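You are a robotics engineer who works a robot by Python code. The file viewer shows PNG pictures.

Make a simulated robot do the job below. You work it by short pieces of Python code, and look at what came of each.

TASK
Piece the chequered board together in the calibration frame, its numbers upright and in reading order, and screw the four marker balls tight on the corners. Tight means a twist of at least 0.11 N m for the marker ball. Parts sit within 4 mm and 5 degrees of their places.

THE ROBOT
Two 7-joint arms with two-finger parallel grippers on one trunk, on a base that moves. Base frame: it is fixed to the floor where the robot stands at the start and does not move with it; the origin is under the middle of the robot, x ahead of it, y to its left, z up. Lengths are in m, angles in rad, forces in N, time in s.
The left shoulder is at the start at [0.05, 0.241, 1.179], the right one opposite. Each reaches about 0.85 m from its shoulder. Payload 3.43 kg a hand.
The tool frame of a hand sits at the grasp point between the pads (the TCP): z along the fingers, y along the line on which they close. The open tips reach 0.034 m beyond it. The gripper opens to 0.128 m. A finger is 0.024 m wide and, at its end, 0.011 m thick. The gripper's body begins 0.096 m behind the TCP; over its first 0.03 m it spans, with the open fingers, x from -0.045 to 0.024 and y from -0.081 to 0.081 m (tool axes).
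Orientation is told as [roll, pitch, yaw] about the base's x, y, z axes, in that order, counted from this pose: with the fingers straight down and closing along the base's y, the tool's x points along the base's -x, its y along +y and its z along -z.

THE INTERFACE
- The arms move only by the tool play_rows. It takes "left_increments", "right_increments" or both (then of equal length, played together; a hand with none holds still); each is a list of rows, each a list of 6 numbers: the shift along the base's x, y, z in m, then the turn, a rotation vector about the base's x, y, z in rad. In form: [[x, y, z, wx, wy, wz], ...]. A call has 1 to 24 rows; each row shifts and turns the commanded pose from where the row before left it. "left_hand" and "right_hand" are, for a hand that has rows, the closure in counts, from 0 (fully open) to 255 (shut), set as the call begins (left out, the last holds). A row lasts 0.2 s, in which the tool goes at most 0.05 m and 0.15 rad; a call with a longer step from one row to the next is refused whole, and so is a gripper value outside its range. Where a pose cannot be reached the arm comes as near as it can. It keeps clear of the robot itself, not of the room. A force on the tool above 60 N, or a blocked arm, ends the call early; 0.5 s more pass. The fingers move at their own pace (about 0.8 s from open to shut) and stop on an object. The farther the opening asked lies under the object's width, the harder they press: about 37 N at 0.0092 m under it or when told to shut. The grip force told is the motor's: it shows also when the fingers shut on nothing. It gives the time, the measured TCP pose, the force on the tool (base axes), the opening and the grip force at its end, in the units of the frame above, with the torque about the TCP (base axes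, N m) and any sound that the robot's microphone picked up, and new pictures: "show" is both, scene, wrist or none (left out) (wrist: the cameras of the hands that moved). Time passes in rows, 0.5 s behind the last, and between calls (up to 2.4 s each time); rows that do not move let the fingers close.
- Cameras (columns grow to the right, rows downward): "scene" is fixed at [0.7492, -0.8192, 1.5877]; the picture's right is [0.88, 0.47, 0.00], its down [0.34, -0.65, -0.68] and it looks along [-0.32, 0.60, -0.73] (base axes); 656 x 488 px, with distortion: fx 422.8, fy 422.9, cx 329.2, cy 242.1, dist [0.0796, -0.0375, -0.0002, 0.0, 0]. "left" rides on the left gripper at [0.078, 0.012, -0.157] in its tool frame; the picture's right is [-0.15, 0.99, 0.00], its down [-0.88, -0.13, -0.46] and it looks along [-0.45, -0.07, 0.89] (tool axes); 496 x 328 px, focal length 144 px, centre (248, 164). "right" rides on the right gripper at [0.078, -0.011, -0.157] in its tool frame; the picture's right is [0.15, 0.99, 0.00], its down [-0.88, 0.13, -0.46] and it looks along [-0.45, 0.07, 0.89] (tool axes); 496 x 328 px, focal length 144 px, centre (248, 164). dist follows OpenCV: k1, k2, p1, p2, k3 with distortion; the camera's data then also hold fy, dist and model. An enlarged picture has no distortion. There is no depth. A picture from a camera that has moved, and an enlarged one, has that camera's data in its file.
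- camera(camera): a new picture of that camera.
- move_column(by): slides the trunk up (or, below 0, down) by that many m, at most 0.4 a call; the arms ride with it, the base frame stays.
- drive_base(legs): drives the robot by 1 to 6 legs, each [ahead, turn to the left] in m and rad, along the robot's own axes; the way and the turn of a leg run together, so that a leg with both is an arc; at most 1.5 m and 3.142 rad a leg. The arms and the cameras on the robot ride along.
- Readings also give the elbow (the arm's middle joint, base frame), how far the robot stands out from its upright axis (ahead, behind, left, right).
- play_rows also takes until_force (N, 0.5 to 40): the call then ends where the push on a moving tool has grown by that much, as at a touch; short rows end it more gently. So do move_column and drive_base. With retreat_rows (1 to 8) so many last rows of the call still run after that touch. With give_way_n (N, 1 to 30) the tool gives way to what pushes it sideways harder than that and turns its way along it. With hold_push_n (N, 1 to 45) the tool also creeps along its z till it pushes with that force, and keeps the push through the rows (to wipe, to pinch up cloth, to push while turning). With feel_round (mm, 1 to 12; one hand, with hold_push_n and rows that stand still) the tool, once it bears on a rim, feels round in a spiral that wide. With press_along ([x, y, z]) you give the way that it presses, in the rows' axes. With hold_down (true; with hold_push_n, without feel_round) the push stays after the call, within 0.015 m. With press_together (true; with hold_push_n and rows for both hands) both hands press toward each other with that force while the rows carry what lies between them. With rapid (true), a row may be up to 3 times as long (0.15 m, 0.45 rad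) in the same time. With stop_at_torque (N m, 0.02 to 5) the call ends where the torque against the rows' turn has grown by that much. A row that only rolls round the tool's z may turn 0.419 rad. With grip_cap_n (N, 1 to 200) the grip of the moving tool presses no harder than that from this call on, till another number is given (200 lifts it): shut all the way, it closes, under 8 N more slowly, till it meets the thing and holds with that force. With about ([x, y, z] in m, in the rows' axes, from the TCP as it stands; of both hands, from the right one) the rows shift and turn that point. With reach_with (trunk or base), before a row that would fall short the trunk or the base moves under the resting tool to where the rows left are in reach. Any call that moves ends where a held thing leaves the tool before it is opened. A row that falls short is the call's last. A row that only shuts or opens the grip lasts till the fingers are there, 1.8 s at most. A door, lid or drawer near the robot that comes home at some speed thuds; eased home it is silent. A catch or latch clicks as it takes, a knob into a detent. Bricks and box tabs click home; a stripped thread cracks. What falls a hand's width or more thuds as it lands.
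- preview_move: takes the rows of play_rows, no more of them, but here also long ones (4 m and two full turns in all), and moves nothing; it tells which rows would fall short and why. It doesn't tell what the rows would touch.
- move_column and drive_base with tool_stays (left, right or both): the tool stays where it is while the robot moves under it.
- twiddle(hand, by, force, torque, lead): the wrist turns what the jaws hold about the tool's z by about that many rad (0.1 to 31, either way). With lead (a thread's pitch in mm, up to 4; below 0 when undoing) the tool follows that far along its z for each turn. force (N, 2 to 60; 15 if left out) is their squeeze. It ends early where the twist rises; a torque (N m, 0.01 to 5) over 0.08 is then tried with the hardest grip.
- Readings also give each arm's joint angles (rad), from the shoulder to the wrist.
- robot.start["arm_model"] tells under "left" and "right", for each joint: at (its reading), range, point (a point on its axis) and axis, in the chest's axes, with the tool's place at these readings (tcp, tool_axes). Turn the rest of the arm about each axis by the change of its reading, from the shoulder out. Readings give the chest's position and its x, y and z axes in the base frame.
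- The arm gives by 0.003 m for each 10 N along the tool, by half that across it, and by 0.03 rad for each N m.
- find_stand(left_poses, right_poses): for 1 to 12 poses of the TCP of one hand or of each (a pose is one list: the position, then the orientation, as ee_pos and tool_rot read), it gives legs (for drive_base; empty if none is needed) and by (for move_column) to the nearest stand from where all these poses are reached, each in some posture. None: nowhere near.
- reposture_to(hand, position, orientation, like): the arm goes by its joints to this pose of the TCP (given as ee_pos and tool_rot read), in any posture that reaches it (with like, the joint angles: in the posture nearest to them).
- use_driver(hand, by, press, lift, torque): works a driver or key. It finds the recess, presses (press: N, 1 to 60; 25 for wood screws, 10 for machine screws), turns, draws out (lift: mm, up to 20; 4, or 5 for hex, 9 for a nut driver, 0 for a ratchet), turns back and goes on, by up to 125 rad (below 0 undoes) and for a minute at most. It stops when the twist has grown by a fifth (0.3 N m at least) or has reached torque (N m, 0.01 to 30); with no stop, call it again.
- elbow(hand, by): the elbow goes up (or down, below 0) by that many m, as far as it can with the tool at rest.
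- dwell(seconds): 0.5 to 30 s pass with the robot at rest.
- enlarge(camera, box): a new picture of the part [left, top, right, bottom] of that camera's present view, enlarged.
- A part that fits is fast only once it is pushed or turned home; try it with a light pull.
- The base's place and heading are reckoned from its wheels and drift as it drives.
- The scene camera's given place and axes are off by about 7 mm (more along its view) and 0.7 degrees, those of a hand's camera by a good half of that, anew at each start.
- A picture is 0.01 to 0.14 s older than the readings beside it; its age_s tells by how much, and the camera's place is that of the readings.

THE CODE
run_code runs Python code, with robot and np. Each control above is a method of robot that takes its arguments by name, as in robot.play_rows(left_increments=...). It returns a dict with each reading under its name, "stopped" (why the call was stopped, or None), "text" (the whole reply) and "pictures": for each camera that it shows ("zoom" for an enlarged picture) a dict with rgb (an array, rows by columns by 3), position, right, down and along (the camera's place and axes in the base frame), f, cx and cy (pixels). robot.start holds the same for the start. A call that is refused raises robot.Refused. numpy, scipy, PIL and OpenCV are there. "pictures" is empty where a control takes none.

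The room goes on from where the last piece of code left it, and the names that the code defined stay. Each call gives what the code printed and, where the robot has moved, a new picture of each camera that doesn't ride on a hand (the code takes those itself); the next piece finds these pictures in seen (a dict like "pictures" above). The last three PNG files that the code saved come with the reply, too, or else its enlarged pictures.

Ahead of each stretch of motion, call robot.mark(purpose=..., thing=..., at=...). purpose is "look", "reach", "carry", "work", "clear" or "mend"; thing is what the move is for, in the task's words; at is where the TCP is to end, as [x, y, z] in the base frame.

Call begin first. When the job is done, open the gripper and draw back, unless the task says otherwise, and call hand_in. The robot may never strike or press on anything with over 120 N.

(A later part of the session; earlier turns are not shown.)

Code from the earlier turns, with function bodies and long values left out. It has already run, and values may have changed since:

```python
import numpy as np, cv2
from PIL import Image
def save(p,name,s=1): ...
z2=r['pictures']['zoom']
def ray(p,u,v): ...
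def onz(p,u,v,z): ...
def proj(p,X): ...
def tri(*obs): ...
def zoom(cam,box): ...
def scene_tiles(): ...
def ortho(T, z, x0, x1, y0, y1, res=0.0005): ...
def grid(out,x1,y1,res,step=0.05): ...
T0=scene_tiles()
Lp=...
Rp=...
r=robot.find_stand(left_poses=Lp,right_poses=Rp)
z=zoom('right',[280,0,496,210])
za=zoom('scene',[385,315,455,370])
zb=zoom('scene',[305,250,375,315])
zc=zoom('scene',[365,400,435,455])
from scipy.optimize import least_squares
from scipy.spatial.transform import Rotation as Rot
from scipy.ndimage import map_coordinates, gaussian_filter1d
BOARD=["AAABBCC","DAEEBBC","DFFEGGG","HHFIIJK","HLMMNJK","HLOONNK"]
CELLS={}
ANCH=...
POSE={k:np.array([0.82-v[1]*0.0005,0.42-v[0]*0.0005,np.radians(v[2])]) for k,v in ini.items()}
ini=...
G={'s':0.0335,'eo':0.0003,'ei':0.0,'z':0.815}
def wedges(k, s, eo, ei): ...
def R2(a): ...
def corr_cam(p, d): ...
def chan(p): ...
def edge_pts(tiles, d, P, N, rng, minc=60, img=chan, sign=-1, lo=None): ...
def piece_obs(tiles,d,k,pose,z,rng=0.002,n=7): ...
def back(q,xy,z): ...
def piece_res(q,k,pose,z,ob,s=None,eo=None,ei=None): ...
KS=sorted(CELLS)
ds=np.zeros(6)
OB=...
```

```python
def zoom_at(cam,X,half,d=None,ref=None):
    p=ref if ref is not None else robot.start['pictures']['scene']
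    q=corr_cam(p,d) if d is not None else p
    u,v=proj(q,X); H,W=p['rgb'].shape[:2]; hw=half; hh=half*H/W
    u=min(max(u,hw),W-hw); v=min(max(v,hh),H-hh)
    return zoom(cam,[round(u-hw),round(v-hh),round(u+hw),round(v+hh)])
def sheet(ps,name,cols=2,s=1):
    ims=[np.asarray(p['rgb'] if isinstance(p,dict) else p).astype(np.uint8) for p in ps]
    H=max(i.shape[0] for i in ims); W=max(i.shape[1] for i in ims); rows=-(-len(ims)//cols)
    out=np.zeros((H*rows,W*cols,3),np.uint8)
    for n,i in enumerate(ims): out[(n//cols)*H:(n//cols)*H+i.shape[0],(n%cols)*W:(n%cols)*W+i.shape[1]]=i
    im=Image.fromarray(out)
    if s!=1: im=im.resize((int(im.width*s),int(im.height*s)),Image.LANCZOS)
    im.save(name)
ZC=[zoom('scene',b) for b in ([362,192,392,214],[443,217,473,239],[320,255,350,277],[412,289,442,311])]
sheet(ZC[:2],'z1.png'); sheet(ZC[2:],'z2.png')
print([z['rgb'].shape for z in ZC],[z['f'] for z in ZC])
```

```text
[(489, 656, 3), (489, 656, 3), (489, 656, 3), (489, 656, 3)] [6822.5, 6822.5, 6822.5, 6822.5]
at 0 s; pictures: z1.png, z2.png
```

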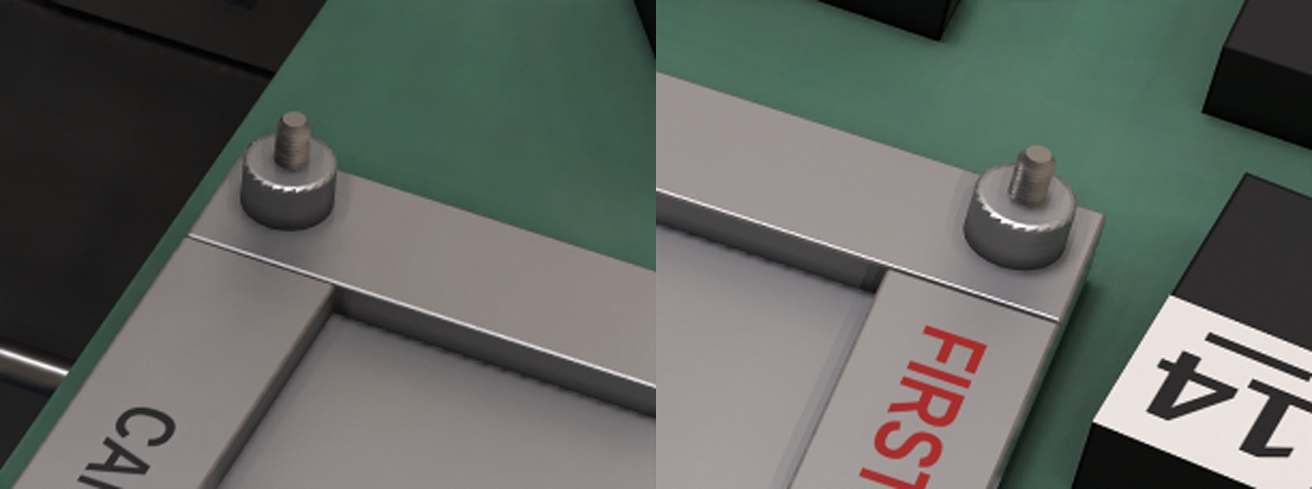

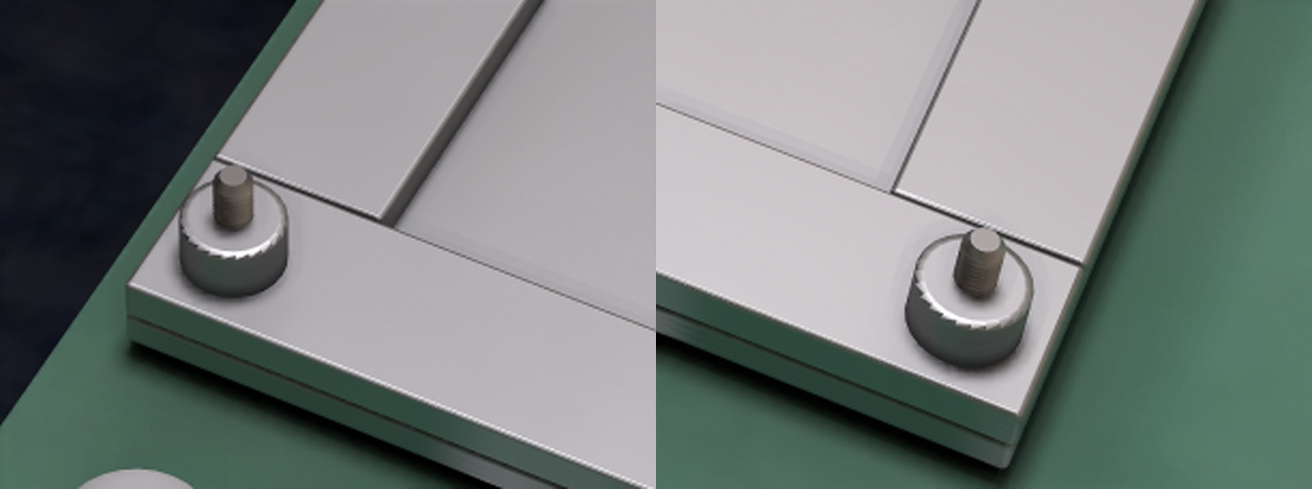

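```python
def height(q,top,bot,ztop):
    X=onz(q,*top,ztop); o,d=ray(q,*bot)
    t=((X-o)[:2]@d[:2])/(d[:2]@d[:2]); return ztop-(o+t*d)[2]
qa=corr_cam(za,ds)
print('piece h',[round(height(qa,np.array(a)/1.5,np.array(b)/1.5,0.815),4) for a,b in [((162,500),(153,549)),((367,610),(354,658)),((677,543),(658,591))]])
c=[onz(qa,a[0]/1.5,a[1]/1.5,0.815) for a in [(162,500),(367,610),(354,171),(645,112),(845,210),(677,543)]]
print('piece sides',[np.linalg.norm(c[i]-c[j]).round(4) for i,j in [(0,1),(0,2),(3,4),(4,5)]])
Q=[corr_cam(z,ds) for z in ZC]
print('14 h',height(Q[1],(1228-656,49),(1203-656,112),0.815))
zr=0.811
print('rim',height(Q[0],(335,285),(337,314),zr),height(Q[2],(127,286),(129,317),zr),height(Q[3],(1019-656,414),(1012-656,446),zr))
print('tot',height(Q[2],(127,286),(130,341),zr),height(Q[3],(1019-656,414),(1005-656,470),zr))
inn=[onz(Q[0],335,285,zr),onz(Q[1],887-656,267,zr),onz(Q[2],383,220,zr),onz(Q[3],893-656,192,zr)]
print(np.round(inn,4)); print([np.linalg.norm(inn[i]-inn[j]).round(4) for i,j in [(0,1),(2,3),(0,2),(1,3)]])
print('boss h',height(Q[2],(234,217),(234,258),zr+0.008),'stud h',height(Q[2],(233,176),(234,217),zr+0.016))
st=[onz(Q[0],294,119,zr+0.018),onz(Q[1],1038-656,155,zr+.018),onz(Q[2],233,176,zr+.018),onz(Q[3],986-656,240,zr+.018)]
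print(np.round(st,4)); print([np.linalg.norm(st[i]-st[j]).round(4) for i,j in [(0,1),(2,3),(0,2),(1,3)]])
print('dia boss',np.linalg.norm(onz(Q[2],179,217,zr+.008)-onz(Q[2],288,217,zr+.008)),'stud',np.linalg.norm(onz(Q[2],214,200,zr+.012)-onz(Q[2],253,200,zr+.012)))
qb=corr_cam(zb,ds)
print('ball dia',np.linalg.norm(onz(qb,234/1.5,405/1.5,0.835)-onz(qb,369/1.5,405/1.5,0.835)),'foot',np.linalg.norm(onz(qb,236/1.5,485/1.5,0.80)-onz(qb,369/1.5,485/1.5,0.80)))
print('ball centre h',height(qb,(301.5/1.5,405/1.5),(303/1.5,487/1.5),0.83),height(qb,(574/1.5,517/1.5),(571/1.5,597/1.5),0.83))
```

```text
piece h [np.float64(0.0147), np.float64(0.0147), np.float64(0.0148)]
piece sides [np.float64(0.0338), np.float64(0.0682), np.float64(0.0337), np.float64(0.068)]
14 h 0.014625572243338825
rim 0.006527558460841187 0.007173622898980492 0.007477471159714866
tot 0.012774373536057149 0.013263359662352259
[[ 0.4514  0.0242  0.811 ]
 [ 0.6598  0.0258  0.811 ]
 [ 0.4531 -0.2177  0.811 ]
 [ 0.6617 -0.2168  0.811 ]]
[np.float64(0.2084), np.float64(0.2086), np.float64(0.2419), np.float64(0.2426)]
boss h 0.0093743902797645 stud h 0.009268139622766292
[[ 0.4349  0.0412  0.829 ]
 [ 0.6759  0.0425  0.829 ]
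 [ 0.4364 -0.2342  0.829 ]
 [ 0.6776 -0.2326  0.829 ]]
[np.float64(0.241), np.float64(0.2412), np.float64(0.2754), np.float64(0.2751)]
dia boss 0.01620676032734248 stud 0.005781739078217643
ball dia 0.02679369698917837 foot 0.027226426815164524
ball centre h 0.027049053178466398 0.026578161775080877
at 0 s; pictures: none, as the robot has not moved
```

```python
import time
zm=0.815-0.0147; zr=zm+0.0131
inn=np.array([onz(Q[0],335,285,zr),onz(Q[1],887-656,267,zr),onz(Q[2],383,220,zr),onz(Q[3],893-656,192,zr)])
print(inn.round(4),[np.linalg.norm(inn[i]-inn[j]).round(4) for i,j in [(0,1),(2,3),(0,2),(1,3)]])
st=np.array([onz(Q[0],294,119,zr+0.0186),onz(Q[1],1038-656,155,zr+.0186),onz(Q[2],233,176,zr+.0186),onz(Q[3],986-656,240,zr+.0186)])
print(st.round(4),st.mean(0),inn.mean(0))
qc=corr_cam(zc,ds); qz2=corr_cam(z2,ds)
BALL={'a':onz(qb,301.5/1.5,405/1.5,zm+.027),'b':onz(qb,574/1.5,517/1.5,zm+.027),'c':onz(qc,464/1.5,430/1.5,zm+.027),'d':onz(qz2,371,244,zm+.027)}
print(BALL)
v=(inn[1]+inn[3]-inn[0]-inn[2]); w=(inn[0]+inn[1]-inn[2]-inn[3]); fy=(np.arctan2(v[1],v[0])+np.arctan2(-w[0],w[1]))/2
FR=np.r_[inn.mean(0)[:2],fy]; print(FR)
# averaged brightness profiles across edges
def prof(tiles,d,P0,P1,N,rng=0.002):
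    ts=np.linspace(-rng,rng,21); S=(P0[None]+np.linspace(0,1,30)[:,None]*(P1-P0)[None])[:,None,:]+ts[None,:,None]*N
    for p in tiles:
        uv=proj(corr_cam(p,d),S); H,W=p['rgb'].shape[:2]
        if uv.min()>0 and uv[...,0].max()<W and uv[...,1].max()<H:
            return map_coordinates(np.asarray(p['rgb'])[...,1].astype(float),[uv[...,1],uv[...,0]],order=1).mean(0).round().astype(int)
k='B'; s=G['s']
for cell in [(0,3),(0,4)]:
  for n in [(1,0),(-1,0),(0,1),(0,-1)]:
    n=np.array(n,float); t=np.array([-n[1],n[0]]); c=np.array([-(cell[0]-0)*s,-(cell[1]-4)*s])+n*s/2; R=R2(POSE[k][2])
    print(cell,n,prof([za],ds,np.r_[POSE[k][:2]+R@(c-t*.012),.815],np.r_[POSE[k][:2]+R@(c+t*.012),.815],np.r_[R@n,0]))
```

```text
[[ 0.4523  0.0216  0.8134]
 [ 0.66    0.0232  0.8134]
 [ 0.454  -0.2195  0.8134]
 [ 0.6619 -0.2186  0.8134]] [np.float64(0.2078), np.float64(0.2079), np.float64(0.2411), np.float64(0.2418)]
[[ 0.4361  0.0378  0.832 ]
 [ 0.6762  0.0391  0.832 ]
 [ 0.4377 -0.2365  0.832 ]
 [ 0.6779 -0.2349  0.832 ]] [ 0.55696896 -0.09861819  0.832     ] [ 0.55706114 -0.09833939  0.8134    ]
{'a': array([ 0.45741356, -0.30324858,  0.8273    ]), 'b': array([ 0.51804135, -0.30292695,  0.8273    ]), 'c': array([ 0.72186064, -0.52189854,  0.8273    ]), 'd': array([0.65582365, 0.15832882, 0.8273    ])}
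[ 0.55706114 -0.09833939  0.00679003]
(0, 3) [1. 0.] [51 51 51 52 52 42 26 18 19 28 33 33 35 39 43 46 47 49 52 55 59]
(0, 3) [-1.  0.] [52 52 52 53 53 47 32 23 41 78 96 94 93 93 93 95 96 96 96 97 97]
(0, 3) [0. 1.] [ 52  52  53  53  46  33  25  41  74 101 109 107 106 106 107 107 107 108
 109 110 110]
(0, 3) [ 0. -1.] [ 52  52  52  52  52  52  52  52  51  44  55 114 192 229 226 220 219 220
 220 220 220]
(0, 4) [1. 0.] [217 217 218 218 217 217 220 229 189  82  21  22  23  19  21  24  26  28
  31  35  39]
(0, 4) [-1.  0.] [219 219 219 219 219 219 220 229 206 116  50  48  54  53  53  53  53  53
  53  53  53]
(0, 4) [0. 1.] [220 220 220 220 219 220 226 229 192 114  55  44  51  52  52  52  52  52
  52  52  52]
(0, 4) [ 0. -1.] [218 218 218 218 217 217 223 229 189  99  26   4   8  10  10  10  10  10
  10  10  10]
at 0 s; pictures: none, as the robot has not moved
```

```python
from scipy.optimize import linprog
import random
def grasps(k):
    out=[]; cs=set(CELLS[k])
    for ax,(dr,dc) in (('x',(1,0)),('y',(0,1))):
        for (r,c) in sorted(cs):
            if (r-dr,c-dc) in cs: continue
            n=1
            while (r+n*dr,c+n*dc) in cs: n+=1
            out.append(dict(ax=ax,n=n,ctr=(r+(n-1)/2*dr,c+(n-1)/2*dc),f=[(r-dr,c-dc),(r+n*dr,c+n*dc)]))
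    return out
def loc(k,rc): return np.array([-(rc[0]-ANCH[k][0])*G['s'],-(rc[1]-ANCH[k][1])*G['s']])
def boxd(P,c,yaw,h):
    L=np.abs((P-c)@R2(yaw))-h; return np.linalg.norm(np.maximum(L,0),axis=1)+np.minimum(L.max(1),0)
def pick_room(k,g):
    s=G['s']; a=np.array([1.,0]) if g['ax']=='x' else np.array([0,1.]); t=np.array([-a[1],a[0]])
    P=np.array([loc(k,g['ctr'])+sg*a*(g['n']*s/2+u)+t*w for sg in(1,-1) for u in np.linspace(0,0.017,5) for w in np.linspace(-.012,.012,7)])
    P=POSE[k][:2]+P@R2(POSE[k][2]).T; d={}
    for j in KS:
        if j!=k: d[j]=min(boxd(P,POSE[j][:2]+R2(POSE[j][2])@loc(j,rc),POSE[j][2],np.array([s/2,s/2])).min() for rc in CELLS[j])
    d['frame']=boxd(P,FR[:2],FR[2],np.array([0.132,0.149])).min()
    for b,v in BALL.items(): d[b]=np.linalg.norm(P-v[:2],axis=1).min()-0.0135-0.004
    return {j:round(v*1000,1) for j,v in d.items() if v<0.004}
GR={k:grasps(k) for k in KS}
for k in KS:
    com=np.mean(CELLS[k],0)
    for i,g in enumerate(GR[k]):
        g['room']=pick_room(k,g); g['off']=abs(g['ctr'][1]-com[1]) if g['ax']=='x' else abs(g['ctr'][0]-com[0])
        print(k,i,g['ax'],g['n'],g['ctr'],[BOARD[r][c] if 0<=r<6 and 0<=c<7 else '#' for r,c in g['f']],round(g['off'],2),g['room'])
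```

```text
A 0 x 1 (0.0, 0.0) ['#', 'D'] 1.0 {}
A 1 x 2 (0.5, 1.0) ['#', 'F'] 0.0 {}
A 2 x 1 (0.0, 2.0) ['#', 'E'] 1.0 {}
A 3 y 3 (0.0, 1.0) ['#', 'B'] 0.25 {}
A 4 y 1 (1.0, 1.0) ['D', 'E'] 0.75 {}
B 0 x 1 (0.0, 3.0) ['#', 'E'] 1.0 {}
B 1 x 2 (0.5, 4.0) ['#', 'G'] 0.0 {}
B 2 x 1 (1.0, 5.0) ['C', 'G'] 1.0 {}
B 3 y 2 (0.0, 3.5) ['A', 'C'] 0.5 {}
B 4 y 2 (1.0, 4.5) ['E', 'C'] 0.5 {}
C 0 x 1 (0.0, 5.0) ['#', 'B'] 0.67 {}
C 1 x 2 (0.5, 6.0) ['#', 'G'] 0.33 {}
C 2 y 2 (0.0, 5.5) ['B', '#'] 0.33 {}
C 3 y 1 (1.0, 6.0) ['B', '#'] 0.67 {}
D 0 x 2 (1.5, 0.0) ['A', 'H'] 0.0 {}
D 1 y 1 (1.0, 0.0) ['#', 'A'] 0.5 {}
D 2 y 1 (2.0, 0.0) ['#', 'F'] 0.5 {'d': np.float64(-2.8)}
E 0 x 1 (1.0, 2.0) ['A', 'F'] 0.67 {}
E 1 x 2 (1.5, 3.0) ['B', 'I'] 0.33 {}
E 2 y 2 (1.0, 2.5) ['A', 'B'] 0.33 {}
E 3 y 1 (2.0, 3.0) ['F', 'G'] 0.67 {}
F 0 x 1 (2.0, 1.0) ['A', 'H'] 0.67 {}
F 1 x 2 (2.5, 2.0) ['E', 'M'] 0.33 {}
F 2 y 2 (2.0, 1.5) ['D', 'E'] 0.33 {'L': np.float64(1.6)}
F 3 y 1 (3.0, 2.0) ['H', 'I'] 0.67 {'L': np.float64(-4.2)}
G 0 x 1 (2.0, 4.0) ['B', 'I'] 1.0 {}
G 1 x 1 (2.0, 5.0) ['B', 'J'] 0.0 {}
G 2 x 1 (2.0, 6.0) ['C', 'K'] 1.0 {}
G 3 y 3 (2.0, 5.0) ['E', '#'] 0.0 {}
H 0 x 3 (4.0, 0.0) ['D', '#'] 0.25 {}
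H 1 x 1 (3.0, 1.0) ['F', 'L'] 0.75 {}
H 2 y 2 (3.0, 0.5) ['#', 'F'] 0.75 {}
H 3 y 1 (4.0, 0.0) ['#', 'L'] 0.25 {}
H 4 y 1 (5.0, 0.0) ['#', 'L'] 1.25 {}
I 0 x 1 (3.0, 3.0) ['E', 'M'] 0.5 {}
I 1 x 1 (3.0, 4.0) ['G', 'N'] 0.5 {}
I 2 y 2 (3.0, 3.5) ['F', 'J'] 0.0 {}
J 0 x 2 (3.5, 5.0) ['G', 'N'] 0.0 {}
J 1 y 1 (3.0, 5.0) ['I', 'K'] 0.5 {'frame': np.float64(-6.3)}
J 2 y 1 (4.0, 5.0) ['N', 'K'] 0.5 {'frame': np.float64(-2.7)}
K 0 x 3 (4.0, 6.0) ['G', '#'] 0.0 {}
K 1 y 1 (3.0, 6.0) ['J', '#'] 1.0 {}
K 2 y 1 (4.0, 6.0) ['J', '#'] 0.0 {}
K 3 y 1 (5.0, 6.0) ['N', '#'] 1.0 {}
L 0 x 2 (4.5, 1.0) ['H', '#'] 0.0 {}
L 1 y 1 (4.0, 1.0) ['H', 'M'] 0.5 {'F': np.float64(3.2)}
L 2 y 1 (5.0, 1.0) ['H', 'O'] 0.5 {'F': np.float64(-4.0)}
M 0 x 1 (4.0, 2.0) ['F', 'O'] 0.5 {}
M 1 x 1 (4.0, 3.0) ['I', 'O'] 0.5 {}
M 2 y 2 (4.0, 2.5) ['L', 'N'] 0.0 {'B': np.float64(2.2)}
N 0 x 2 (4.5, 4.0) ['I', '#'] 0.33 {}
N 1 x 1 (5.0, 5.0) ['J', '#'] 0.67 {}
N 2 y 1 (4.0, 4.0) ['M', 'J'] 0.67 {}
N 3 y 2 (5.0, 4.5) ['O', 'K'] 0.33 {}
O 0 x 1 (5.0, 2.0) ['M', '#'] 0.5 {}
O 1 x 1 (5.0, 3.0) ['M', '#'] 0.5 {}
O 2 y 2 (5.0, 2.5) ['L', 'N'] 0.0 {}
at 0 s; pictures: none, as the robot has not moved
```

```python
GAP=0.75; RIM=0.75
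ADJ={'x':set(),'y':set()}   # (a,b): a lies on the + side of b
for r_ in range(-1,6):
    for c_ in range(7):
        a=BOARD[r_][c_] if r_>=0 else '#'; b=BOARD[r_+1][c_] if r_<5 else '#'
        if a!=b: ADJ['x'].add((a,b))
for r_ in range(6):
    for c_ in range(-1,7):
        a=BOARD[r_][c_] if c_>=0 else '#'; b=BOARD[r_][c_+1] if c_<6 else '#'
        if a!=b: ADJ['y'].add((a,b))
def lp(order,ax,fixed={},rest=0.15,cap=2.0,gap=None,rim=None):
    gap=GAP if gap is None else gap; rim=RIM if rim is None else rim
    ix={k:i for i,k in enumerate(order)}; n=len(order); A=[];b=[]
    # vars: p(n), q(n), m(n), cost(n), |p|(n)
    def row(d,rhs):
        v=np.zeros(5*n)
        for j,w in d: v[j]+=w
        A.append(v); b.append(rhs)
    for a,c in ADJ[ax]:
        g=rim if '#' in (a,c) else gap
        if all(u=='#' or u in fixed for u in (a,c)): continue
        row(([(ix[a],-1)] if a!='#' else [])+([(ix[c],1)] if c!='#' else []),g-rest)
        late=max([u for u in (a,c) if u!='#'],key=lambda u:ix[u])
        row([(ix[u]+(n if u==late else 0),w) for u,w in((a,-1),(c,1)) if u!='#']+[(2*n+ix[late],1)],g)
    xs=[0,0.4,0.6,0.8,1.0,1.3,1.6,2.0]; ys=[9,3,1.4,0.6,0.3,0.12,0.04,0]
    for i in range(n):
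        for j in range(len(xs)-1):
            sl=(ys[j+1]-ys[j])/(xs[j+1]-xs[j]); row([(2*n+i,sl),(3*n+i,-1)],-(ys[j]-sl*xs[j]))
        row([(i,1),(4*n+i,-1)],0); row([(i,-1),(4*n+i,-1)],0)
    bd=[(fixed[k],fixed[k]) if k in fixed else (-2.0,2.0) for k in order]+[(-4,4)]*n+[(-1,cap)]*n+[(0,None)]*(2*n)
    so=linprog(np.r_[np.zeros(3*n),np.ones(n),np.full(n,0.01)],A_ub=np.array(A),b_ub=b,bounds=bd,method='highs')
    if so.x is None: return 1e3,None,None,None
    return so.fun,dict(zip(order,so.x[:n])),dict(zip(order,so.x[n:2*n])),dict(zip(order,so.x[2*n:3*n]))
def ok_grasps(order,k):
    done=set(order[:order.index(k)]); out=[]
    for i,g in enumerate(GR[k]):
        if any(v<1.5 and j not in done for j,v in g['room'].items()): continue
        free=all(not(0<=r<6 and 0<=c<7) or BOARD[r][c] not in done for r,c in g['f'])
        out.append((0 if free else 1,g['off'],i))
    return sorted(out)
cache={}
def cost(order):
    key=tuple(sorted((a,b) for ax in 'xy' for a,b in ADJ[ax] if '#' not in(a,b) and order.index(a)<order.index(b)))
    if key not in cache: cache[key]=lp(order,'x')[0]+lp(order,'y')[0]
    return cache[key]+sum(0.25*ok_grasps(order,k)[0][0]+0.05*ok_grasps(order,k)[0][1] for k in order)
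res=[]; t0=time.time()
for seed in range(6):
    random.seed(seed); o=list("ADEBCFGHLIMONKJ") if seed<2 else random.sample(KS,15); c=cost(o); best=(c,o)
    for it in range(1200):
        o2=o[:]; e=o2.pop(random.randrange(15)); o2.insert(random.randrange(15),e); c2=cost(o2)
        if c2<c or random.random()<np.exp((c-c2)/(0.25*(1-it/1200)+0.01)): o,c=o2,c2
        if c<best[0]: best=(c,o)
    res.append(best); print(round(best[0],2),''.join(best[1]),[k for k in best[1] if ok_grasps(best[1],k)[0][0]],round(time.time()-t0))
    if time.time()-t0>40: break
```

```text
2.25 OCMLHDFANIBJKGE ['F', 'I', 'J', 'E'] 6
2.3 OMNCLBIHJDFKGAE ['J', 'F', 'E'] 11
2.25 OMLHDFNAIJKCBGE ['F', 'I', 'J', 'E'] 15
2.67 LHDKOCMFABNIGEJ ['M', 'F', 'I', 'E', 'J'] 20
2.69 CLBOHGKMDJFANIE ['M', 'J', 'F', 'I', 'E'] 25
2.38 OMLHKNDFAJCBIGE ['F', 'J', 'I', 'E'] 30
at 0 s; pictures: none, as the robot has not moved
```

```python
def show(o):
    o=list(o); X=lp(o,'x'); Y=lp(o,'y'); print(''.join(o),round(cost(o),2))
    for k in o: print('  ',k,'p(%.2f %.2f) q(%.2f %.2f) m(%.2f %.2f)'%(X[1][k],Y[1][k],X[2][k],Y[2][k],X[3][k],Y[3][k]),[(a,i,GR[k][i]['ax'],GR[k][i]['n']) for a,b,i in ok_grasps(o,k)][:3])
show("OMLHDFNAIJKCBGE")
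show("ADEBCFGHLIMONKJ")
show("DACBEFGHLOMINKJ")
```

```text
OMLHDFNAIJKCBGE 2.25
   O p(-0.00 -0.00) q(4.00 -4.00) m(2.00 2.00) [(0, 2, 'y', 2), (0, 0, 'x', 1), (0, 1, 'x', 1)]
   M p(-0.60 -0.00) q(4.00 -4.00) m(2.00 2.00) [(0, 2, 'y', 2), (1, 0, 'x', 1), (1, 1, 'x', 1)]
   L p(-0.00 -0.60) q(4.00 4.00) m(2.00 2.00) [(0, 0, 'x', 2), (1, 1, 'y', 1)]
   H p(-0.60 -0.00) q(4.00 -0.30) m(2.00 1.05) [(0, 0, 'x', 3), (0, 2, 'y', 2), (1, 3, 'y', 1)]
   D p(-1.20 -0.00) q(4.00 -4.00) m(2.00 2.00) [(0, 1, 'y', 1), (1, 0, 'x', 2)]
   F p(-1.20 0.60) q(4.00 -4.00) m(2.00 2.00) [(1, 1, 'x', 2), (1, 2, 'y', 2), (1, 3, 'y', 1)]
   N p(-0.60 0.60) q(4.00 -4.00) m(2.00 2.00) [(0, 0, 'x', 2), (0, 1, 'x', 1), (1, 3, 'y', 2)]
   A p(0.60 0.60) q(-0.60 -4.00) m(1.35 2.00) [(0, 3, 'y', 3), (0, 2, 'x', 1), (1, 1, 'x', 2)]
   I p(-1.20 -0.00) q(4.00 -4.00) m(2.00 2.00) [(1, 2, 'y', 2), (1, 0, 'x', 1), (1, 1, 'x', 1)]
   J p(-0.60 0.60) q(4.00 -4.00) m(2.00 2.00) [(1, 0, 'x', 2)]
   K p(-0.60 -0.00) q(4.00 0.30) m(2.00 1.05) [(0, 0, 'x', 3), (1, 2, 'y', 1), (1, 1, 'y', 1)]
   C p(0.60 -0.60) q(-4.00 4.00) m(2.00 2.00) [(0, 1, 'x', 2), (0, 2, 'y', 2), (0, 3, 'y', 1)]
   B p(0.60 -0.60) q(-4.00 -0.00) m(2.00 1.35) [(0, 1, 'x', 2), (0, 0, 'x', 1), (1, 3, 'y', 2)]
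   G p(-0.00 -0.60) q(-0.00 4.00) m(1.35 2.00) [(0, 3, 'y', 3), (1, 1, 'x', 1), (1, 0, 'x', 1)]
   E p(-0.00 -0.00) q(-0.30 -0.00) m(1.65 1.35) [(1, 2, 'y', 2), (1, 1, 'x', 2), (1, 0, 'x', 1)]
ADEBCFGHLIMONKJ 7.05
   A p(-0.00 -0.10) q(-4.00 -4.00) m(2.00 2.00) [(0, 1, 'x', 2), (0, 3, 'y', 3), (0, 4, 'y', 1)]
   D p(0.50 0.60) q(-4.00 -0.05) m(2.00 0.80) [(1, 0, 'x', 2), (1, 1, 'y', 1)]
   E p(-0.10 0.10) q(-4.00 -4.00) m(2.00 2.00) [(0, 1, 'x', 2), (0, 3, 'y', 1), (1, 2, 'y', 2)]
   B p(-0.10 0.50) q(-0.05 -4.00) m(0.80 2.00) [(0, 1, 'x', 2), (0, 2, 'x', 1), (1, 3, 'y', 2)]
   C p(-0.00 -0.00) q(-0.05 0.25) m(0.80 1.00) [(0, 1, 'x', 2), (1, 2, 'y', 2), (1, 3, 'y', 1)]
   F p(0.50 -0.50) q(-4.00 0.35) m(2.00 1.00) [(1, 1, 'x', 2), (1, 2, 'y', 2), (1, 0, 'x', 1)]
   G p(0.50 -0.00) q(-4.00 0.05) m(2.00 0.80) [(1, 1, 'x', 1), (1, 3, 'y', 3), (1, 0, 'x', 1)]
   H p(1.10 -0.00) q(0.25 -0.25) m(1.00 1.00) [(0, 3, 'y', 1), (0, 4, 'y', 1), (1, 0, 'x', 3)]
   L p(-0.00 0.60) q(0.55 -4.00) m(1.30 2.00) [(1, 0, 'x', 2), (1, 1, 'y', 1), (1, 2, 'y', 1)]
   I p(0.50 0.10) q(-4.00 -4.00) m(2.00 2.00) [(1, 2, 'y', 2), (1, 0, 'x', 1), (1, 1, 'x', 1)]
   M p(1.10 1.20) q(-4.00 -4.00) m(2.00 2.00) [(1, 2, 'y', 2), (1, 0, 'x', 1), (1, 1, 'x', 1)]
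   O p(-0.00 1.20) q(0.55 -4.00) m(1.30 2.00) [(1, 2, 'y', 2), (1, 0, 'x', 1), (1, 1, 'x', 1)]
   N p(-0.60 1.80) q(0.25 -4.00) m(1.00 2.00) [(0, 1, 'x', 1), (1, 0, 'x', 2), (1, 3, 'y', 2)]
   K p(-0.00 -0.60) q(0.25 0.90) m(1.00 1.65) [(0, 2, 'y', 1), (0, 1, 'y', 1), (1, 0, 'x', 3)]
   J p(-0.00 -0.00) q(-0.05 -0.25) m(1.30 1.10) [(1, 0, 'x', 2)]
DACBEFGHLOMINKJ 5.51
   D p(0.10 0.60) q(-4.00 -4.00) m(2.00 2.00) [(0, 0, 'x', 2), (0, 1, 'y', 1)]
   A p(0.60 0.60) q(0.05 -4.00) m(0.70 2.00) [(0, 1, 'x', 2), (0, 3, 'y', 3), (0, 2, 'x', 1)]
   C p(0.60 -0.60) q(-4.00 4.00) m(2.00 2.00) [(0, 1, 'x', 2), (0, 2, 'y', 2), (0, 3, 'y', 1)]
   B p(0.60 -1.20) q(-4.00 -0.00) m(2.00 1.35) [(0, 1, 'x', 2), (0, 0, 'x', 1), (1, 3, 'y', 2)]
   E p(1.20 0.10) q(-4.00 -0.30) m(2.00 1.65) [(0, 3, 'y', 1), (1, 2, 'y', 2), (1, 1, 'x', 2)]
   F p(1.20 -0.50) q(-4.00 0.35) m(2.00 1.00) [(1, 1, 'x', 2), (1, 2, 'y', 2), (1, 0, 'x', 1)]
   G p(1.20 -0.00) q(-4.00 0.05) m(2.00 0.80) [(1, 1, 'x', 1), (1, 3, 'y', 3), (1, 0, 'x', 1)]
   H p(0.70 -0.00) q(0.05 -0.25) m(0.80 1.00) [(0, 3, 'y', 1), (0, 4, 'y', 1), (1, 0, 'x', 3)]
   L p(-0.00 0.60) q(0.35 -4.00) m(1.10 2.00) [(1, 0, 'x', 2), (1, 1, 'y', 1), (1, 2, 'y', 1)]
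   O p(-0.60 1.20) q(4.00 -4.00) m(2.00 2.00) [(0, 0, 'x', 1), (0, 1, 'x', 1), (1, 2, 'y', 2)]
   M p(-1.20 1.20) q(0.30 -4.00) m(1.65 2.00) [(1, 2, 'y', 2), (1, 0, 'x', 1), (1, 1, 'x', 1)]
   I p(1.80 0.10) q(-0.00 -4.00) m(1.95 2.00) [(1, 2, 'y', 2), (1, 0, 'x', 1), (1, 1, 'x', 1)]
   N p(-0.60 1.80) q(0.90 -4.00) m(1.65 2.00) [(0, 1, 'x', 1), (1, 0, 'x', 2), (1, 3, 'y', 2)]
   K p(-0.00 -0.60) q(0.60 0.90) m(1.35 1.65) [(0, 2, 'y', 1), (0, 1, 'y', 1), (1, 0, 'x', 3)]
   J p(-0.00 -0.00) q(0.30 -0.25) m(1.65 1.10) [(1, 0, 'x', 2)]
at 0 s; pictures: none, as the robot has not moved
```

```python
ORDER=list("OMLHDFNIAJKCBGE")
ARM={k:('left' if POSE[k][1]>-0.1 else 'right') for k in KS}
CH={'O':(2,180),'M':(2,180),'L':(0,90),'H':(0,270),'D':(1,0),'F':(1,90),'N':(0,270),'I':(2,180),'A':(3,0),'J':(0,90),'K':(0,90),'C':(1,270),'B':(1,270),'G':(3,0),'E':(2,180)}
def board_xy(rc): return FR[:2]+R2(FR[2])@np.array([-(rc[0]-2.5)*G['s'],-(rc[1]-3)*G['s']])
def wrap(a): return (a+np.pi)%(2*np.pi)-np.pi
PP={'left':[],'right':[]}
for k in ORDER:
    g=GR[k][CH[k][0]]; a=POSE[k][:2]+R2(POSE[k][2])@loc(k,g['ctr']); b=board_xy(g['ctr']); yp=np.radians(CH[k][1])
    PP[ARM[k]]+=[[a[0],a[1],0.842,0,0,wrap(yp+POSE[k][2])],[b[0],b[1],0.85,0,0,wrap(yp)]]
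PP['right']+=[[BALL[b][0],BALL[b][1],0.835,0,0,3.1] for b in 'abc']+[[st[i][0],st[i][1],0.86,0,0,3.1] for i in (0,2,3)]
PP['left']+=[[BALL['d'][0],BALL['d'][1],0.835,0,0,1.5],[st[1][0],st[1][1],0.86,0,0,1.5]]
for dx in (0.15,0.18,0.21):
    for h in ('left','right'):
        P=np.array(PP[h]); P[:,0]-=dx
        for part in (P[:10],P[10:]):
            print(dx,h,robot.find_stand(**{h+'_poses':part.round(4).tolist()})['text'].replace('\n',' '))
```

```text
0.15 left legs: [[0.0, -0.785], [0.1061, 0.0], [0.0, 0.785]] by: 0.0
0.15 left legs: [[0.0, -0.785], [0.1061, 0.0], [0.0, 0.785]] by: 0.0
0.15 right legs: [[0.075, 0.0]] by: 0.0
0.15 right legs: [[0.0, -1.571], [0.15, 0.0], [0.0, 1.833]] by: 0.0
0.18 left legs: [[0.0, -1.571], [0.075, 0.0], [0.0, 1.571]] by: 0.0
0.18 left legs: [[0.0, -1.571], [0.075, 0.0], [0.0, 1.571]] by: 0.0
0.18 right legs: [[0.075, 0.0]] by: 0.0
0.18 right legs: [[0.0, -1.571], [0.075, 0.0], [0.0, 1.571]] by: 0.0
0.21 left legs: [[0.0, -1.571], [0.075, 0.0], [0.0, 1.571]] by: 0.0
0.21 left legs: [[0.0, -1.571], [0.075, 0.0], [0.0, 1.571]] by: 0.0
0.21 right legs: [] by: 0.0
0.21 right legs: [[0.0, 1.107], [-0.1677, 0.0], [0.0, -0.845]] by: 0.0
at 0 s; pictures: scene
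```

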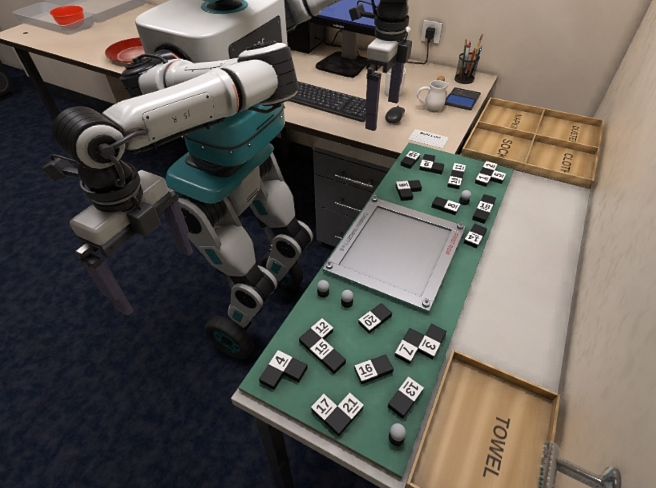

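```python
LAB={'left':[k+t for k in ORDER if ARM[k]=='left' for t in('p','t')]+['bd','sFL'],'right':[k+t for k in ORDER if ARM[k]=='right' for t in('p','t')]+['ba','bb','bc','sNL','sNR','sFR']}
def test_stand(bx,by,bh=0,dz=0):
    bad=[]
    for h in ('left','right'):
        P=np.array(PP[h]); P[:,:2]=(P[:,:2]-[bx,by])@R2(bh); P[:,5]-=bh; P[:,2]-=dz
        for lab,p in zip(LAB[h],P):
            r=robot.find_stand(**{h+'_poses':[p.round(4).tolist()]})
            if r.get('legs') or r.get('by'): bad.append((h[0]+':'+lab,len(r.get('legs') or []),r.get('by')))
    return bad
t0=time.time()
for s_ in [(0.19,0),(0.17,-0.075),(0.19,-0.10),(0.16,-0.11)]:
    print(s_,test_stand(*s_),round(time.time()-t0))
```

```text
(0.19, 0) [('l:Jp', 1, 0.0), ('l:Jt', 3, 0.0), ('l:Kt', 3, 0.0), ('l:Gt', 3, 0.0), ('l:Et', 0, -0.1), ('r:Ip', 1, 0.0), ('r:bc', 3, 0.0), ('r:sNR', 1, 0.0)] 8
(0.17, -0.075) [('l:Jp', 1, 0.0), ('l:Kp', 1, 0.0), ('l:Gt', 0, -0.1), ('r:Ip', 1, 0.0), ('r:bc', 1, 0.0)] 17
(0.19, -0.1) [('l:Jp', 0, -0.1), ('r:Bt', 1, 0.0), ('r:bc', 1, 0.0)] 26
(0.16, -0.11) [('l:Ap', 1, 0.0), ('l:Jp', 1, 0.0), ('l:Kp', 1, 0.0), ('r:Ip', 1, 0.0), ('r:Bp', 0, -0.1), ('r:Bt', 3, 0.0), ('r:bc', 1, 0.0)] 35
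at 0 s; pictures: scene
```

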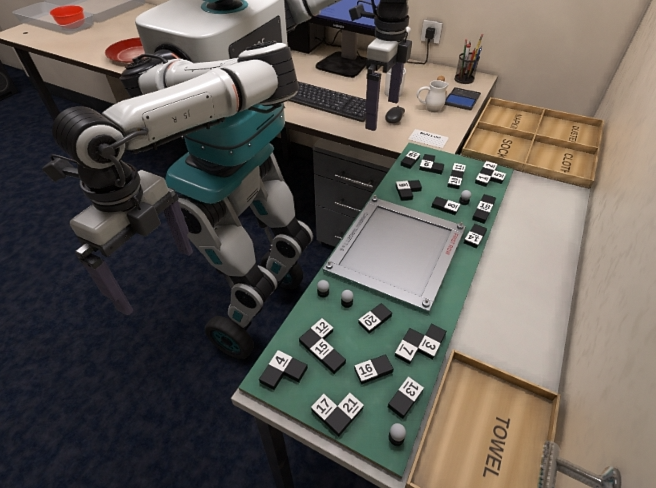

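```python
r=robot.preview_move(left_increments=[[0.0,0.1,-0.25,0,0,1.5]]+[[0.015,0,0,0,0,0]]*20); print(r['text'])
r=robot.preview_move(left_increments=[[0.0,0.0,-0.25,0,0,1.5]]+[[0.0,-0.02,0,0,0,0]]*20); print(r['text'])
r=robot.preview_move(left_increments=[[0.0,0.12,-0.25,0,0,1.5]]+[[-0.015,0,0,0,0,0]]*20); print(r['text'])
r=robot.preview_move(right_increments=[[0.1,0.1,-0.21,0,0,2.0],[0,0.1,0,0,0,1.0]]+[[0.015,0,0,0,0,0]]*20); print(r['text'])
print(r.keys())
```

```text
left hand would fall short: row 16, 17, 18, 19, 20, 21 (row 16: the arm is stretched; short by 0.011 m and 0.0 rad; no clear posture reaches the last pose from here; it does with the base 0.2 m ahead and 0.0 to the left; with reach_with the robot looks for a place from which the rows are in reach)
left hand would fall short: row 12, 13, 14, 15, 16, 17, 18, 19, 20, 21 (row 12: the arm would meet the robot's body; short by 0.008 m and 0.0 rad; no clear posture reaches the last pose from here; with reach_with the robot looks for a place from which the rows are in reach)
left hand would fall short: row 14, 15, 16, 17, 18, 19, 20, 21 (row 14: joint 4 at its end (1 is at the shoulder); short by 0.009 m and 0.0 rad; no clear posture reaches the last pose from here; it does with the base -0.1 m ahead and 0.0 to the left and the trunk moved by -0.3; with reach_with the robot looks for a place from which the rows are in reach)
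right hand would fall short: row 20, 21, 22 (row 20: the arm is stretched; short by 0.007 m and 0.0 rad; no clear posture reaches the last pose from here; it does with the base 0.1 m ahead and 0.0 to the left; it does with the tool turned by [-0.07, -0.524, 0.0] rad about the base axes; with reach_with the robot looks for a place from which the rows are in reach)
dict_keys(['stopped', 'text', 'right hand would fall short', 'pictures'])
at 0 s; pictures: scene
```

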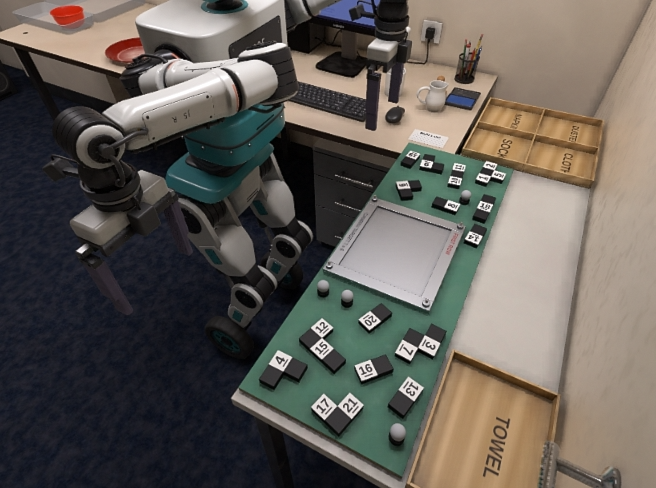

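```python
YAW={h:[] for h in PP}
for k in ORDER:
    yp=np.radians(CH[k][1]); a=yp+POSE[k][2]
    lo=np.radians(-20 if ARM[k]=='left' else 45); a=(a-lo)%(2*np.pi)+lo
    YAW[ARM[k]]+=[a,yp]
YAW['right']+=[3.1]*6; YAW['left']+=[1.5]*2
def test2(bx,by,dz=0):
    bad=[]
    for h in ('left','right'):
        p0=np.array(robot.start[h+'_ee_pos'])
        for lab,p,yw in zip(LAB[h],PP[h],YAW[h]):
            t=np.array(p[:3])-[bx,by,dz]
            mid=np.array([0.42,0.2 if h=='left' else -0.3,0.92-dz]); ym=1.5 if h=='left' else 2.5
            rows=[list(mid-p0)+[0,0,ym],list(t+[0,0,0.05]-mid)+[0,0,yw-ym],[0,0,-0.05,0,0,0]]
            r=robot.preview_move(**{h+'_increments':rows})
            if 'fall short: row' in r['text']: bad.append(h[0]+':'+lab+' '+r['text'].split('(')[1].split('; no')[0][:75])
    return bad
t0=time.time()
for s_ in [(0.17,-0.075),(0.17,-0.11),(0.19,-0.10)]:
    print(s_,'\n   '.join(test2(*s_)),round(time.time()-t0))
```

```text
(0.17, -0.075) r:Op row 1: the arm would meet the robot's body; short by 0.058 m and 0.454 rad;
   r:Ot row 1: the arm would meet the robot's body; short by 0.058 m and 0.454 rad;
   r:Mp row 1: the arm would meet the robot's body; short by 0.058 m and 0.454 rad;
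   r:Mt row 1: the arm would meet the robot's body; short by 0.058 m and 0.454 rad;
   r:Hp row 1: the arm would meet the robot's body; short by 0.058 m and 0.454 rad;
   r:Ht row 1: the arm would meet the robot's body; short by 0.058 m and 0.454 rad;
   r:Np row 1: the arm would meet the robot's body; short by 0.058 m and 0.454 rad;
   r:Nt row 1: the arm would meet the robot's body; short by 0.058 m and 0.454 rad;
   r:Ip row 1: the arm would meet the robot's body; short by 0.058 m and 0.454 rad;
   r:It row 1: the arm would meet the robot's body; short by 0.058 m and 0.454 rad;
   r:Cp row 1: the arm would meet the robot's body; short by 0.058 m and 0.454 rad;
   r:Ct row 1: the arm would meet the robot's body; short by 0.058 m and 0.454 rad;
   r:Bp row 1: the arm would meet the robot's body; short by 0.058 m and 0.454 rad;
   r:Bt row 1: the arm would meet the robot's body; short by 0.058 m and 0.454 rad;
   r:ba row 1: the arm would meet the robot's body; short by 0.058 m and 0.454 rad;
   r:bb row 1: the arm would meet the robot's body; short by 0.058 m and 0.454 rad;
   r:bc row 1: the arm would meet the robot's body; short by 0.058 m and 0.454 rad;
   r:sNL row 1: the arm would meet the robot's body; short by 0.058 m and 0.454 rad;
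   r:sNR row 1: the arm would meet the robot's body; short by 0.058 m and 0.454 rad;
   r:sFR row 1: the arm would meet the robot's body; short by 0.058 m and 0.454 rad; 16
(0.17, -0.11) r:Op row 1: the arm would meet the robot's body; short by 0.058 m and 0.454 rad;
   r:Ot row 1: the arm would meet the robot's body; short by 0.058 m and 0.454 rad;
   r:Mp row 1: the arm would meet the robot's body; short by 0.058 m and 0.454 rad;
   r:Mt row 1: the arm would meet the robot's body; short by 0.058 m and 0.454 rad;
   r:Hp row 1: the arm would meet the robot's body; short by 0.058 m and 0.454 rad;
   r:Ht row 1: the arm would meet the robot's body; short by 0.058 m and 0.454 rad;
   r:Np row 1: the arm would meet the robot's body; short by 0.058 m and 0.454 rad;
   r:Nt row 1: the arm would meet the robot's body; short by 0.058 m and 0.454 rad;
   r:Ip row 1: the arm would meet the robot's body; short by 0.058 m and 0.454 rad;
   r:It row 1: the arm would meet the robot's body; short by 0.058 m and 0.454 rad;
   r:Cp row 1: the arm would meet the robot's body; short by 0.058 m and 0.454 rad;
   r:Ct row 1: the arm would meet the robot's body; short by 0.058 m and 0.454 rad;
   r:Bp row 1: the arm would meet the robot's body; short by 0.058 m and 0.454 rad;
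   r:Bt row 1: the arm would meet the robot's body; short by 0.058 m and 0.454 rad
   r:ba row 1: the arm would meet the robot's body; short by 0.058 m and 0.454 rad;
   r:bb row 1: the arm would meet the robot's body; short by 0.058 m and 0.454 rad;
   r:bc row 1: the arm would meet the robot's body; short by 0.058 m and 0.454 rad;
   r:sNL row 1: the arm would meet the robot's body; short by 0.058 m and 0.454 rad;
   r:sNR row 1: the arm would meet the robot's body; short by 0.058 m and 0.454 rad;
   r:sFR row 1: the arm would meet the robot's body; short by 0.058 m and 0.454 rad; 34
(0.19, -0.1) r:Op row 1: the arm would meet the robot's body; short by 0.058 m and 0.454 rad;
   r:Ot row 1: the arm would meet the robot's body; short by 0.058 m and 0.454 rad;
   r:Mp row 1: the arm would meet the robot's body; short by 0.058 m and 0.454 rad;
   r:Mt row 1: the arm would meet the robot's body; short by 0.058 m and 0.454 rad;
   r:Hp row 1: the arm would meet the robot's body; short by 0.058 m and 0.454 rad;
   r:Ht row 1: the arm would meet the robot's body; short by 0.058 m and 0.454 rad;
   r:Np row 1: the arm would meet the robot's body; short by 0.058 m and 0.454 rad;
   r:Nt row 1: the arm would meet the robot's body; short by 0.058 m and 0.454 rad;
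   r:Ip row 1: the arm would meet the robot's body; short by 0.058 m and 0.454 rad;
   r:It row 1: the arm would meet the robot's body; short by 0.058 m and 0.454 rad;
   r:Cp row 1: the arm would meet the robot's body; short by 0.058 m and 0.454 rad;
   r:Ct row 1: the arm would meet the robot's body; short by 0.058 m and 0.454 rad;
   r:Bp row 1: the arm would meet the robot's body; short by 0.058 m and 0.454 rad;
   r:Bt row 1: the arm would meet the robot's body; short by 0.058 m and 0.454 rad
   r:ba row 1: the arm would meet the robot's body; short by 0.058 m and 0.454 rad;
   r:bb row 1: the arm would meet the robot's body; short by 0.058 m and 0.454 rad;
   r:bc row 1: the arm would meet the robot's body; short by 0.058 m and 0.454 rad;
   r:sNL row 1: the arm would meet the robot's body; short by 0.058 m and 0.454 rad;
   r:sNR row 1: the arm would meet the robot's body; short by 0.058 m and 0.454 rad;
   r:sFR row 1: the arm would meet the robot's body; short by 0.058 m and 0.454 rad; 49
at 0 s; pictures: scene
```

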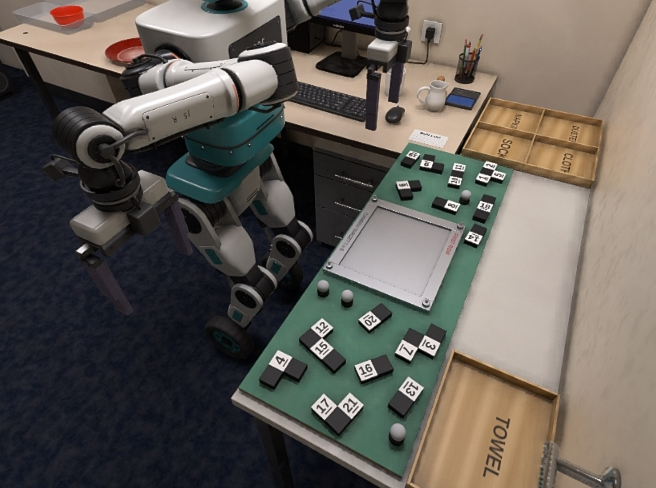

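```python
AM=robot.start['arm_model']
def fk(h,q,pts=False):
    m=AM[h]; R=np.eye(3); t=np.zeros(3); P=[]
    for i in range(7):
        Ri=Rot.from_rotvec(np.array(m['axis'][i])*(q[i]-m['at'][i])).as_matrix(); p=np.array(m['point'][i])
        P.append(R@p+t); t=R@(p-Ri@p)+t; R=R@Ri
    o=(R@np.array(m['tcp'])+t, R@np.array(m['tool_axes']).T)
    return o+(P,) if pts else o
R0=np.diag([-1.,1,-1])
def Rtool(rpy): return Rot.from_euler('xyz',rpy).as_matrix()@R0
def ik(h,p,yaw,q0,dzel=0.03):
    Rt=Rtool([0,0,yaw]); rg=np.array(AM[h]['range'])
    def f(q):
        x,R,P=fk(h,q,True)
        return np.r_[(x-p)*100,Rot.from_matrix(R@Rt.T).as_rotvec()*20,(P[3][2]-dzel)*2,(q-q0)*0.01]
    lo=rg[:,0].copy(); hi=rg[:,1].copy(); lo[6]=-9; hi[6]=9
    so=least_squares(f,np.clip(q0,lo+1e-3,hi-1e-3),bounds=(lo,hi)); return so.x,np.linalg.norm(so.fun[:3])/100
bx,by=0.17,-0.09
for h in ('left','right'):
    for lab,p,yw in zip(LAB[h],PP[h],YAW[h]):
        q,e=ik(h,np.array(p[:3])-[bx,by,1.179],yw,np.array([1.7,0.6,-1.6,1.5,-1.2,1.5,0]))
        print(h,lab,round(np.degrees(yw)),q.round(2),round(e,4))
```

```text
left Lp -5 [ 1.77  1.57 -2.18  2.31 -1.85  1.27 -2.44] 0.0
left Lt 90 [ 1.7   0.36 -2.03  2.11 -1.68  1.16  0.17] 0.0
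left Dp 178 [ 1.74  0.73 -2.12  1.87 -1.58  1.12  1.08] 0.0
left Dt 0 [ 1.7   0.42 -2.04  1.74 -1.51  1.14 -1.87] 0.0
left Fp 7 [ 2.14  1.35 -2.57  2.13 -1.71  1.14 -2.27] 0.0
left Ft 90 [ 1.7   0.24 -2.01  1.8  -1.54  1.15 -0.05] 0.0
left Ap 177 [ 1.78  0.91 -2.24  1.38 -1.33  1.1   0.32] 0.0
left At 0 [ 1.7   0.27 -2.05  1.53 -1.41  1.14 -1.95] 0.0
left Jp -6 [ 1.71  0.28 -2.17  1.22 -1.22  1.1  -2.42] 0.0
left Jt 90 [ 1.69 -0.08 -1.99  1.62 -1.46  1.14  0.08] 0.0
left Kp 178 [ 1.72  0.56 -2.17  1.34 -1.3   1.1   0.64] 0.0
left Kt 90 [ 1.7  -0.2  -1.98  1.55 -1.42  1.14  0.12] 0.0
left Gp 187 [ 1.82  1.06 -2.23  1.79 -1.54  1.12  0.8 ] 0.0
left Gt 0 [ 1.7  -0.1  -2.02  1.44 -1.37  1.14 -1.68] 0.0
left Ep 35 [ 1.77  0.9  -2.2   2.28 -1.79  1.13 -1.15] 0.0
left Et 180 [ 1.7   0.16 -2.03  1.56 -1.43  1.14  1.34] 0.0
left bd 86 [ 1.74  0.72 -2.16  1.62 -1.46  1.09 -0.8 ] 0.0
left sFL 86 [ 1.7   0.42 -2.04  1.48 -1.4   1.17 -0.64] 0.0
right Op 158 [ 1.75  0.8  -2.13  1.91 -1.6   1.12  1.47] 0.0
right Ot 180 [ 1.69  0.12 -1.99  1.99 -1.62  1.15  1.86] 0.0
right Mp 319 [ 1.79  0.95 -2.2   1.67 -1.48  1.11 -1.76] 0.0
right Mt 180 [ 1.69  0.14 -1.99  1.89 -1.58  1.15  1.73] 0.0
right Hp 73 [ 1.97  1.25 -2.4   2.1  -1.69  1.13  2.69] 0.0
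right Ht 270 [ 1.7  -0.14 -1.98  1.62 -1.46  1.14  0.14] 0.0
right Np 75 [ 1.92  1.2  -2.36  1.63 -1.46  1.11  2.18] 0.0
right Nt 270 [ 1.7   0.3  -2.02  2.07 -1.66  1.15  0.19] 0.0
right Ip 168 [ 1.75  0.76 -2.24  1.27 -1.25  1.1   0.6 ] 0.0
right It 180 [ 1.7   0.25 -2.01  1.86 -1.57  1.15  1.58] 0.0
right Cp 90 [-0.35  1.7  -0.1   2.14 -1.71  1.13  2.18] 0.0
right Ct 270 [ 1.71  0.44 -2.05  1.68 -1.49  1.14 -0.38] 0.0
right Bp 265 [ 1.73  0.6  -2.16  1.41 -1.35  1.1  -0.77] 0.0
right Bt 270 [ 1.7   0.24 -2.04  1.56 -1.43  1.14 -0.31] 0.0
right ba 178 [ 1.78  0.92 -2.28  2.39 -1.89  1.11  1.54] 0.0
right bb 178 [ 1.77  0.86 -2.2   2.18 -1.75  1.1   1.36] 0.0
right bc 178 [ 1.76  0.75 -2.4   1.05 -1.05  1.06  0.15] 0.0
right sNL 178 [ 1.7  -0.27 -1.92  1.69 -1.49  1.18  1.96] 0.0
right sNR 178 [ 1.73  0.68 -2.1   2.43 -1.82  1.2   1.8 ] 0.0
right sFR 178 [ 1.71  0.46 -2.04  1.49 -1.4   1.17  1.01] 0.0
at 0 s; pictures: none, as the robot has not moved
```

```python
def test3(bx,by,dz=0,sel=None):
    bad=[]; p0=np.array(robot.start['left_ee_pos'])
    items=[('left',l,p,y) for l,p,y in zip(LAB['left'],PP['left'],YAW['left'])]+[('right',l,p,y) for l,p,y in zip(LAB['right'],PP['right'],YAW['right'])]+[('right','sFL',[st[1][0],st[1][1],0.86],3.1)]
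    for h,lab,p,yw in items:
        if sel and lab not in sel: continue
        t=np.array(p[:3])-[bx,by,dz]
        if h=='right': t[1]*=-1; yw=2*np.pi-yw
        mid=np.array([0.42,0.2,0.92-dz]); ym=1.5
        rows=[list(mid-p0)+[0,0,ym],list(t+[0,0,0.05]-mid)+[0,0,yw-ym],[0,0,-0.05,0,0,0]]
        r=robot.preview_move(left_increments=rows)
        if 'fall short: row' in r['text']: bad.append(h[0]+':'+lab+' '+r['text'].split('(')[1].split('; no')[0][:75])
    return bad
t0=time.time()
print(test3(0.17,-0.07),round(time.time()-t0))
for s_ in [(0.17,-0.04),(0.17,-0.10),(0.19,-0.07),(0.15,-0.07)]:
    print(s_,'\n   '.join(test3(*s_,sel=['Kt','Jt','Gt','Ht','sNL','sFL','bc','ba','sNR','Lp','Cp'])),round(time.time()-t0))
```

```text
[] 7
(0.17, -0.04)  9
(0.17, -0.1) r:sFL row 2: the arm would meet the robot's body; short by 0.019 m and 0.087 rad 12
(0.19, -0.07) r:sNR row 2: joint 4 at its end  15
(0.15, -0.07) r:sFL row 2: the arm would meet the robot's body; short by 0.006 m and 0.035 rad 17
at 0 s; pictures: scene
```

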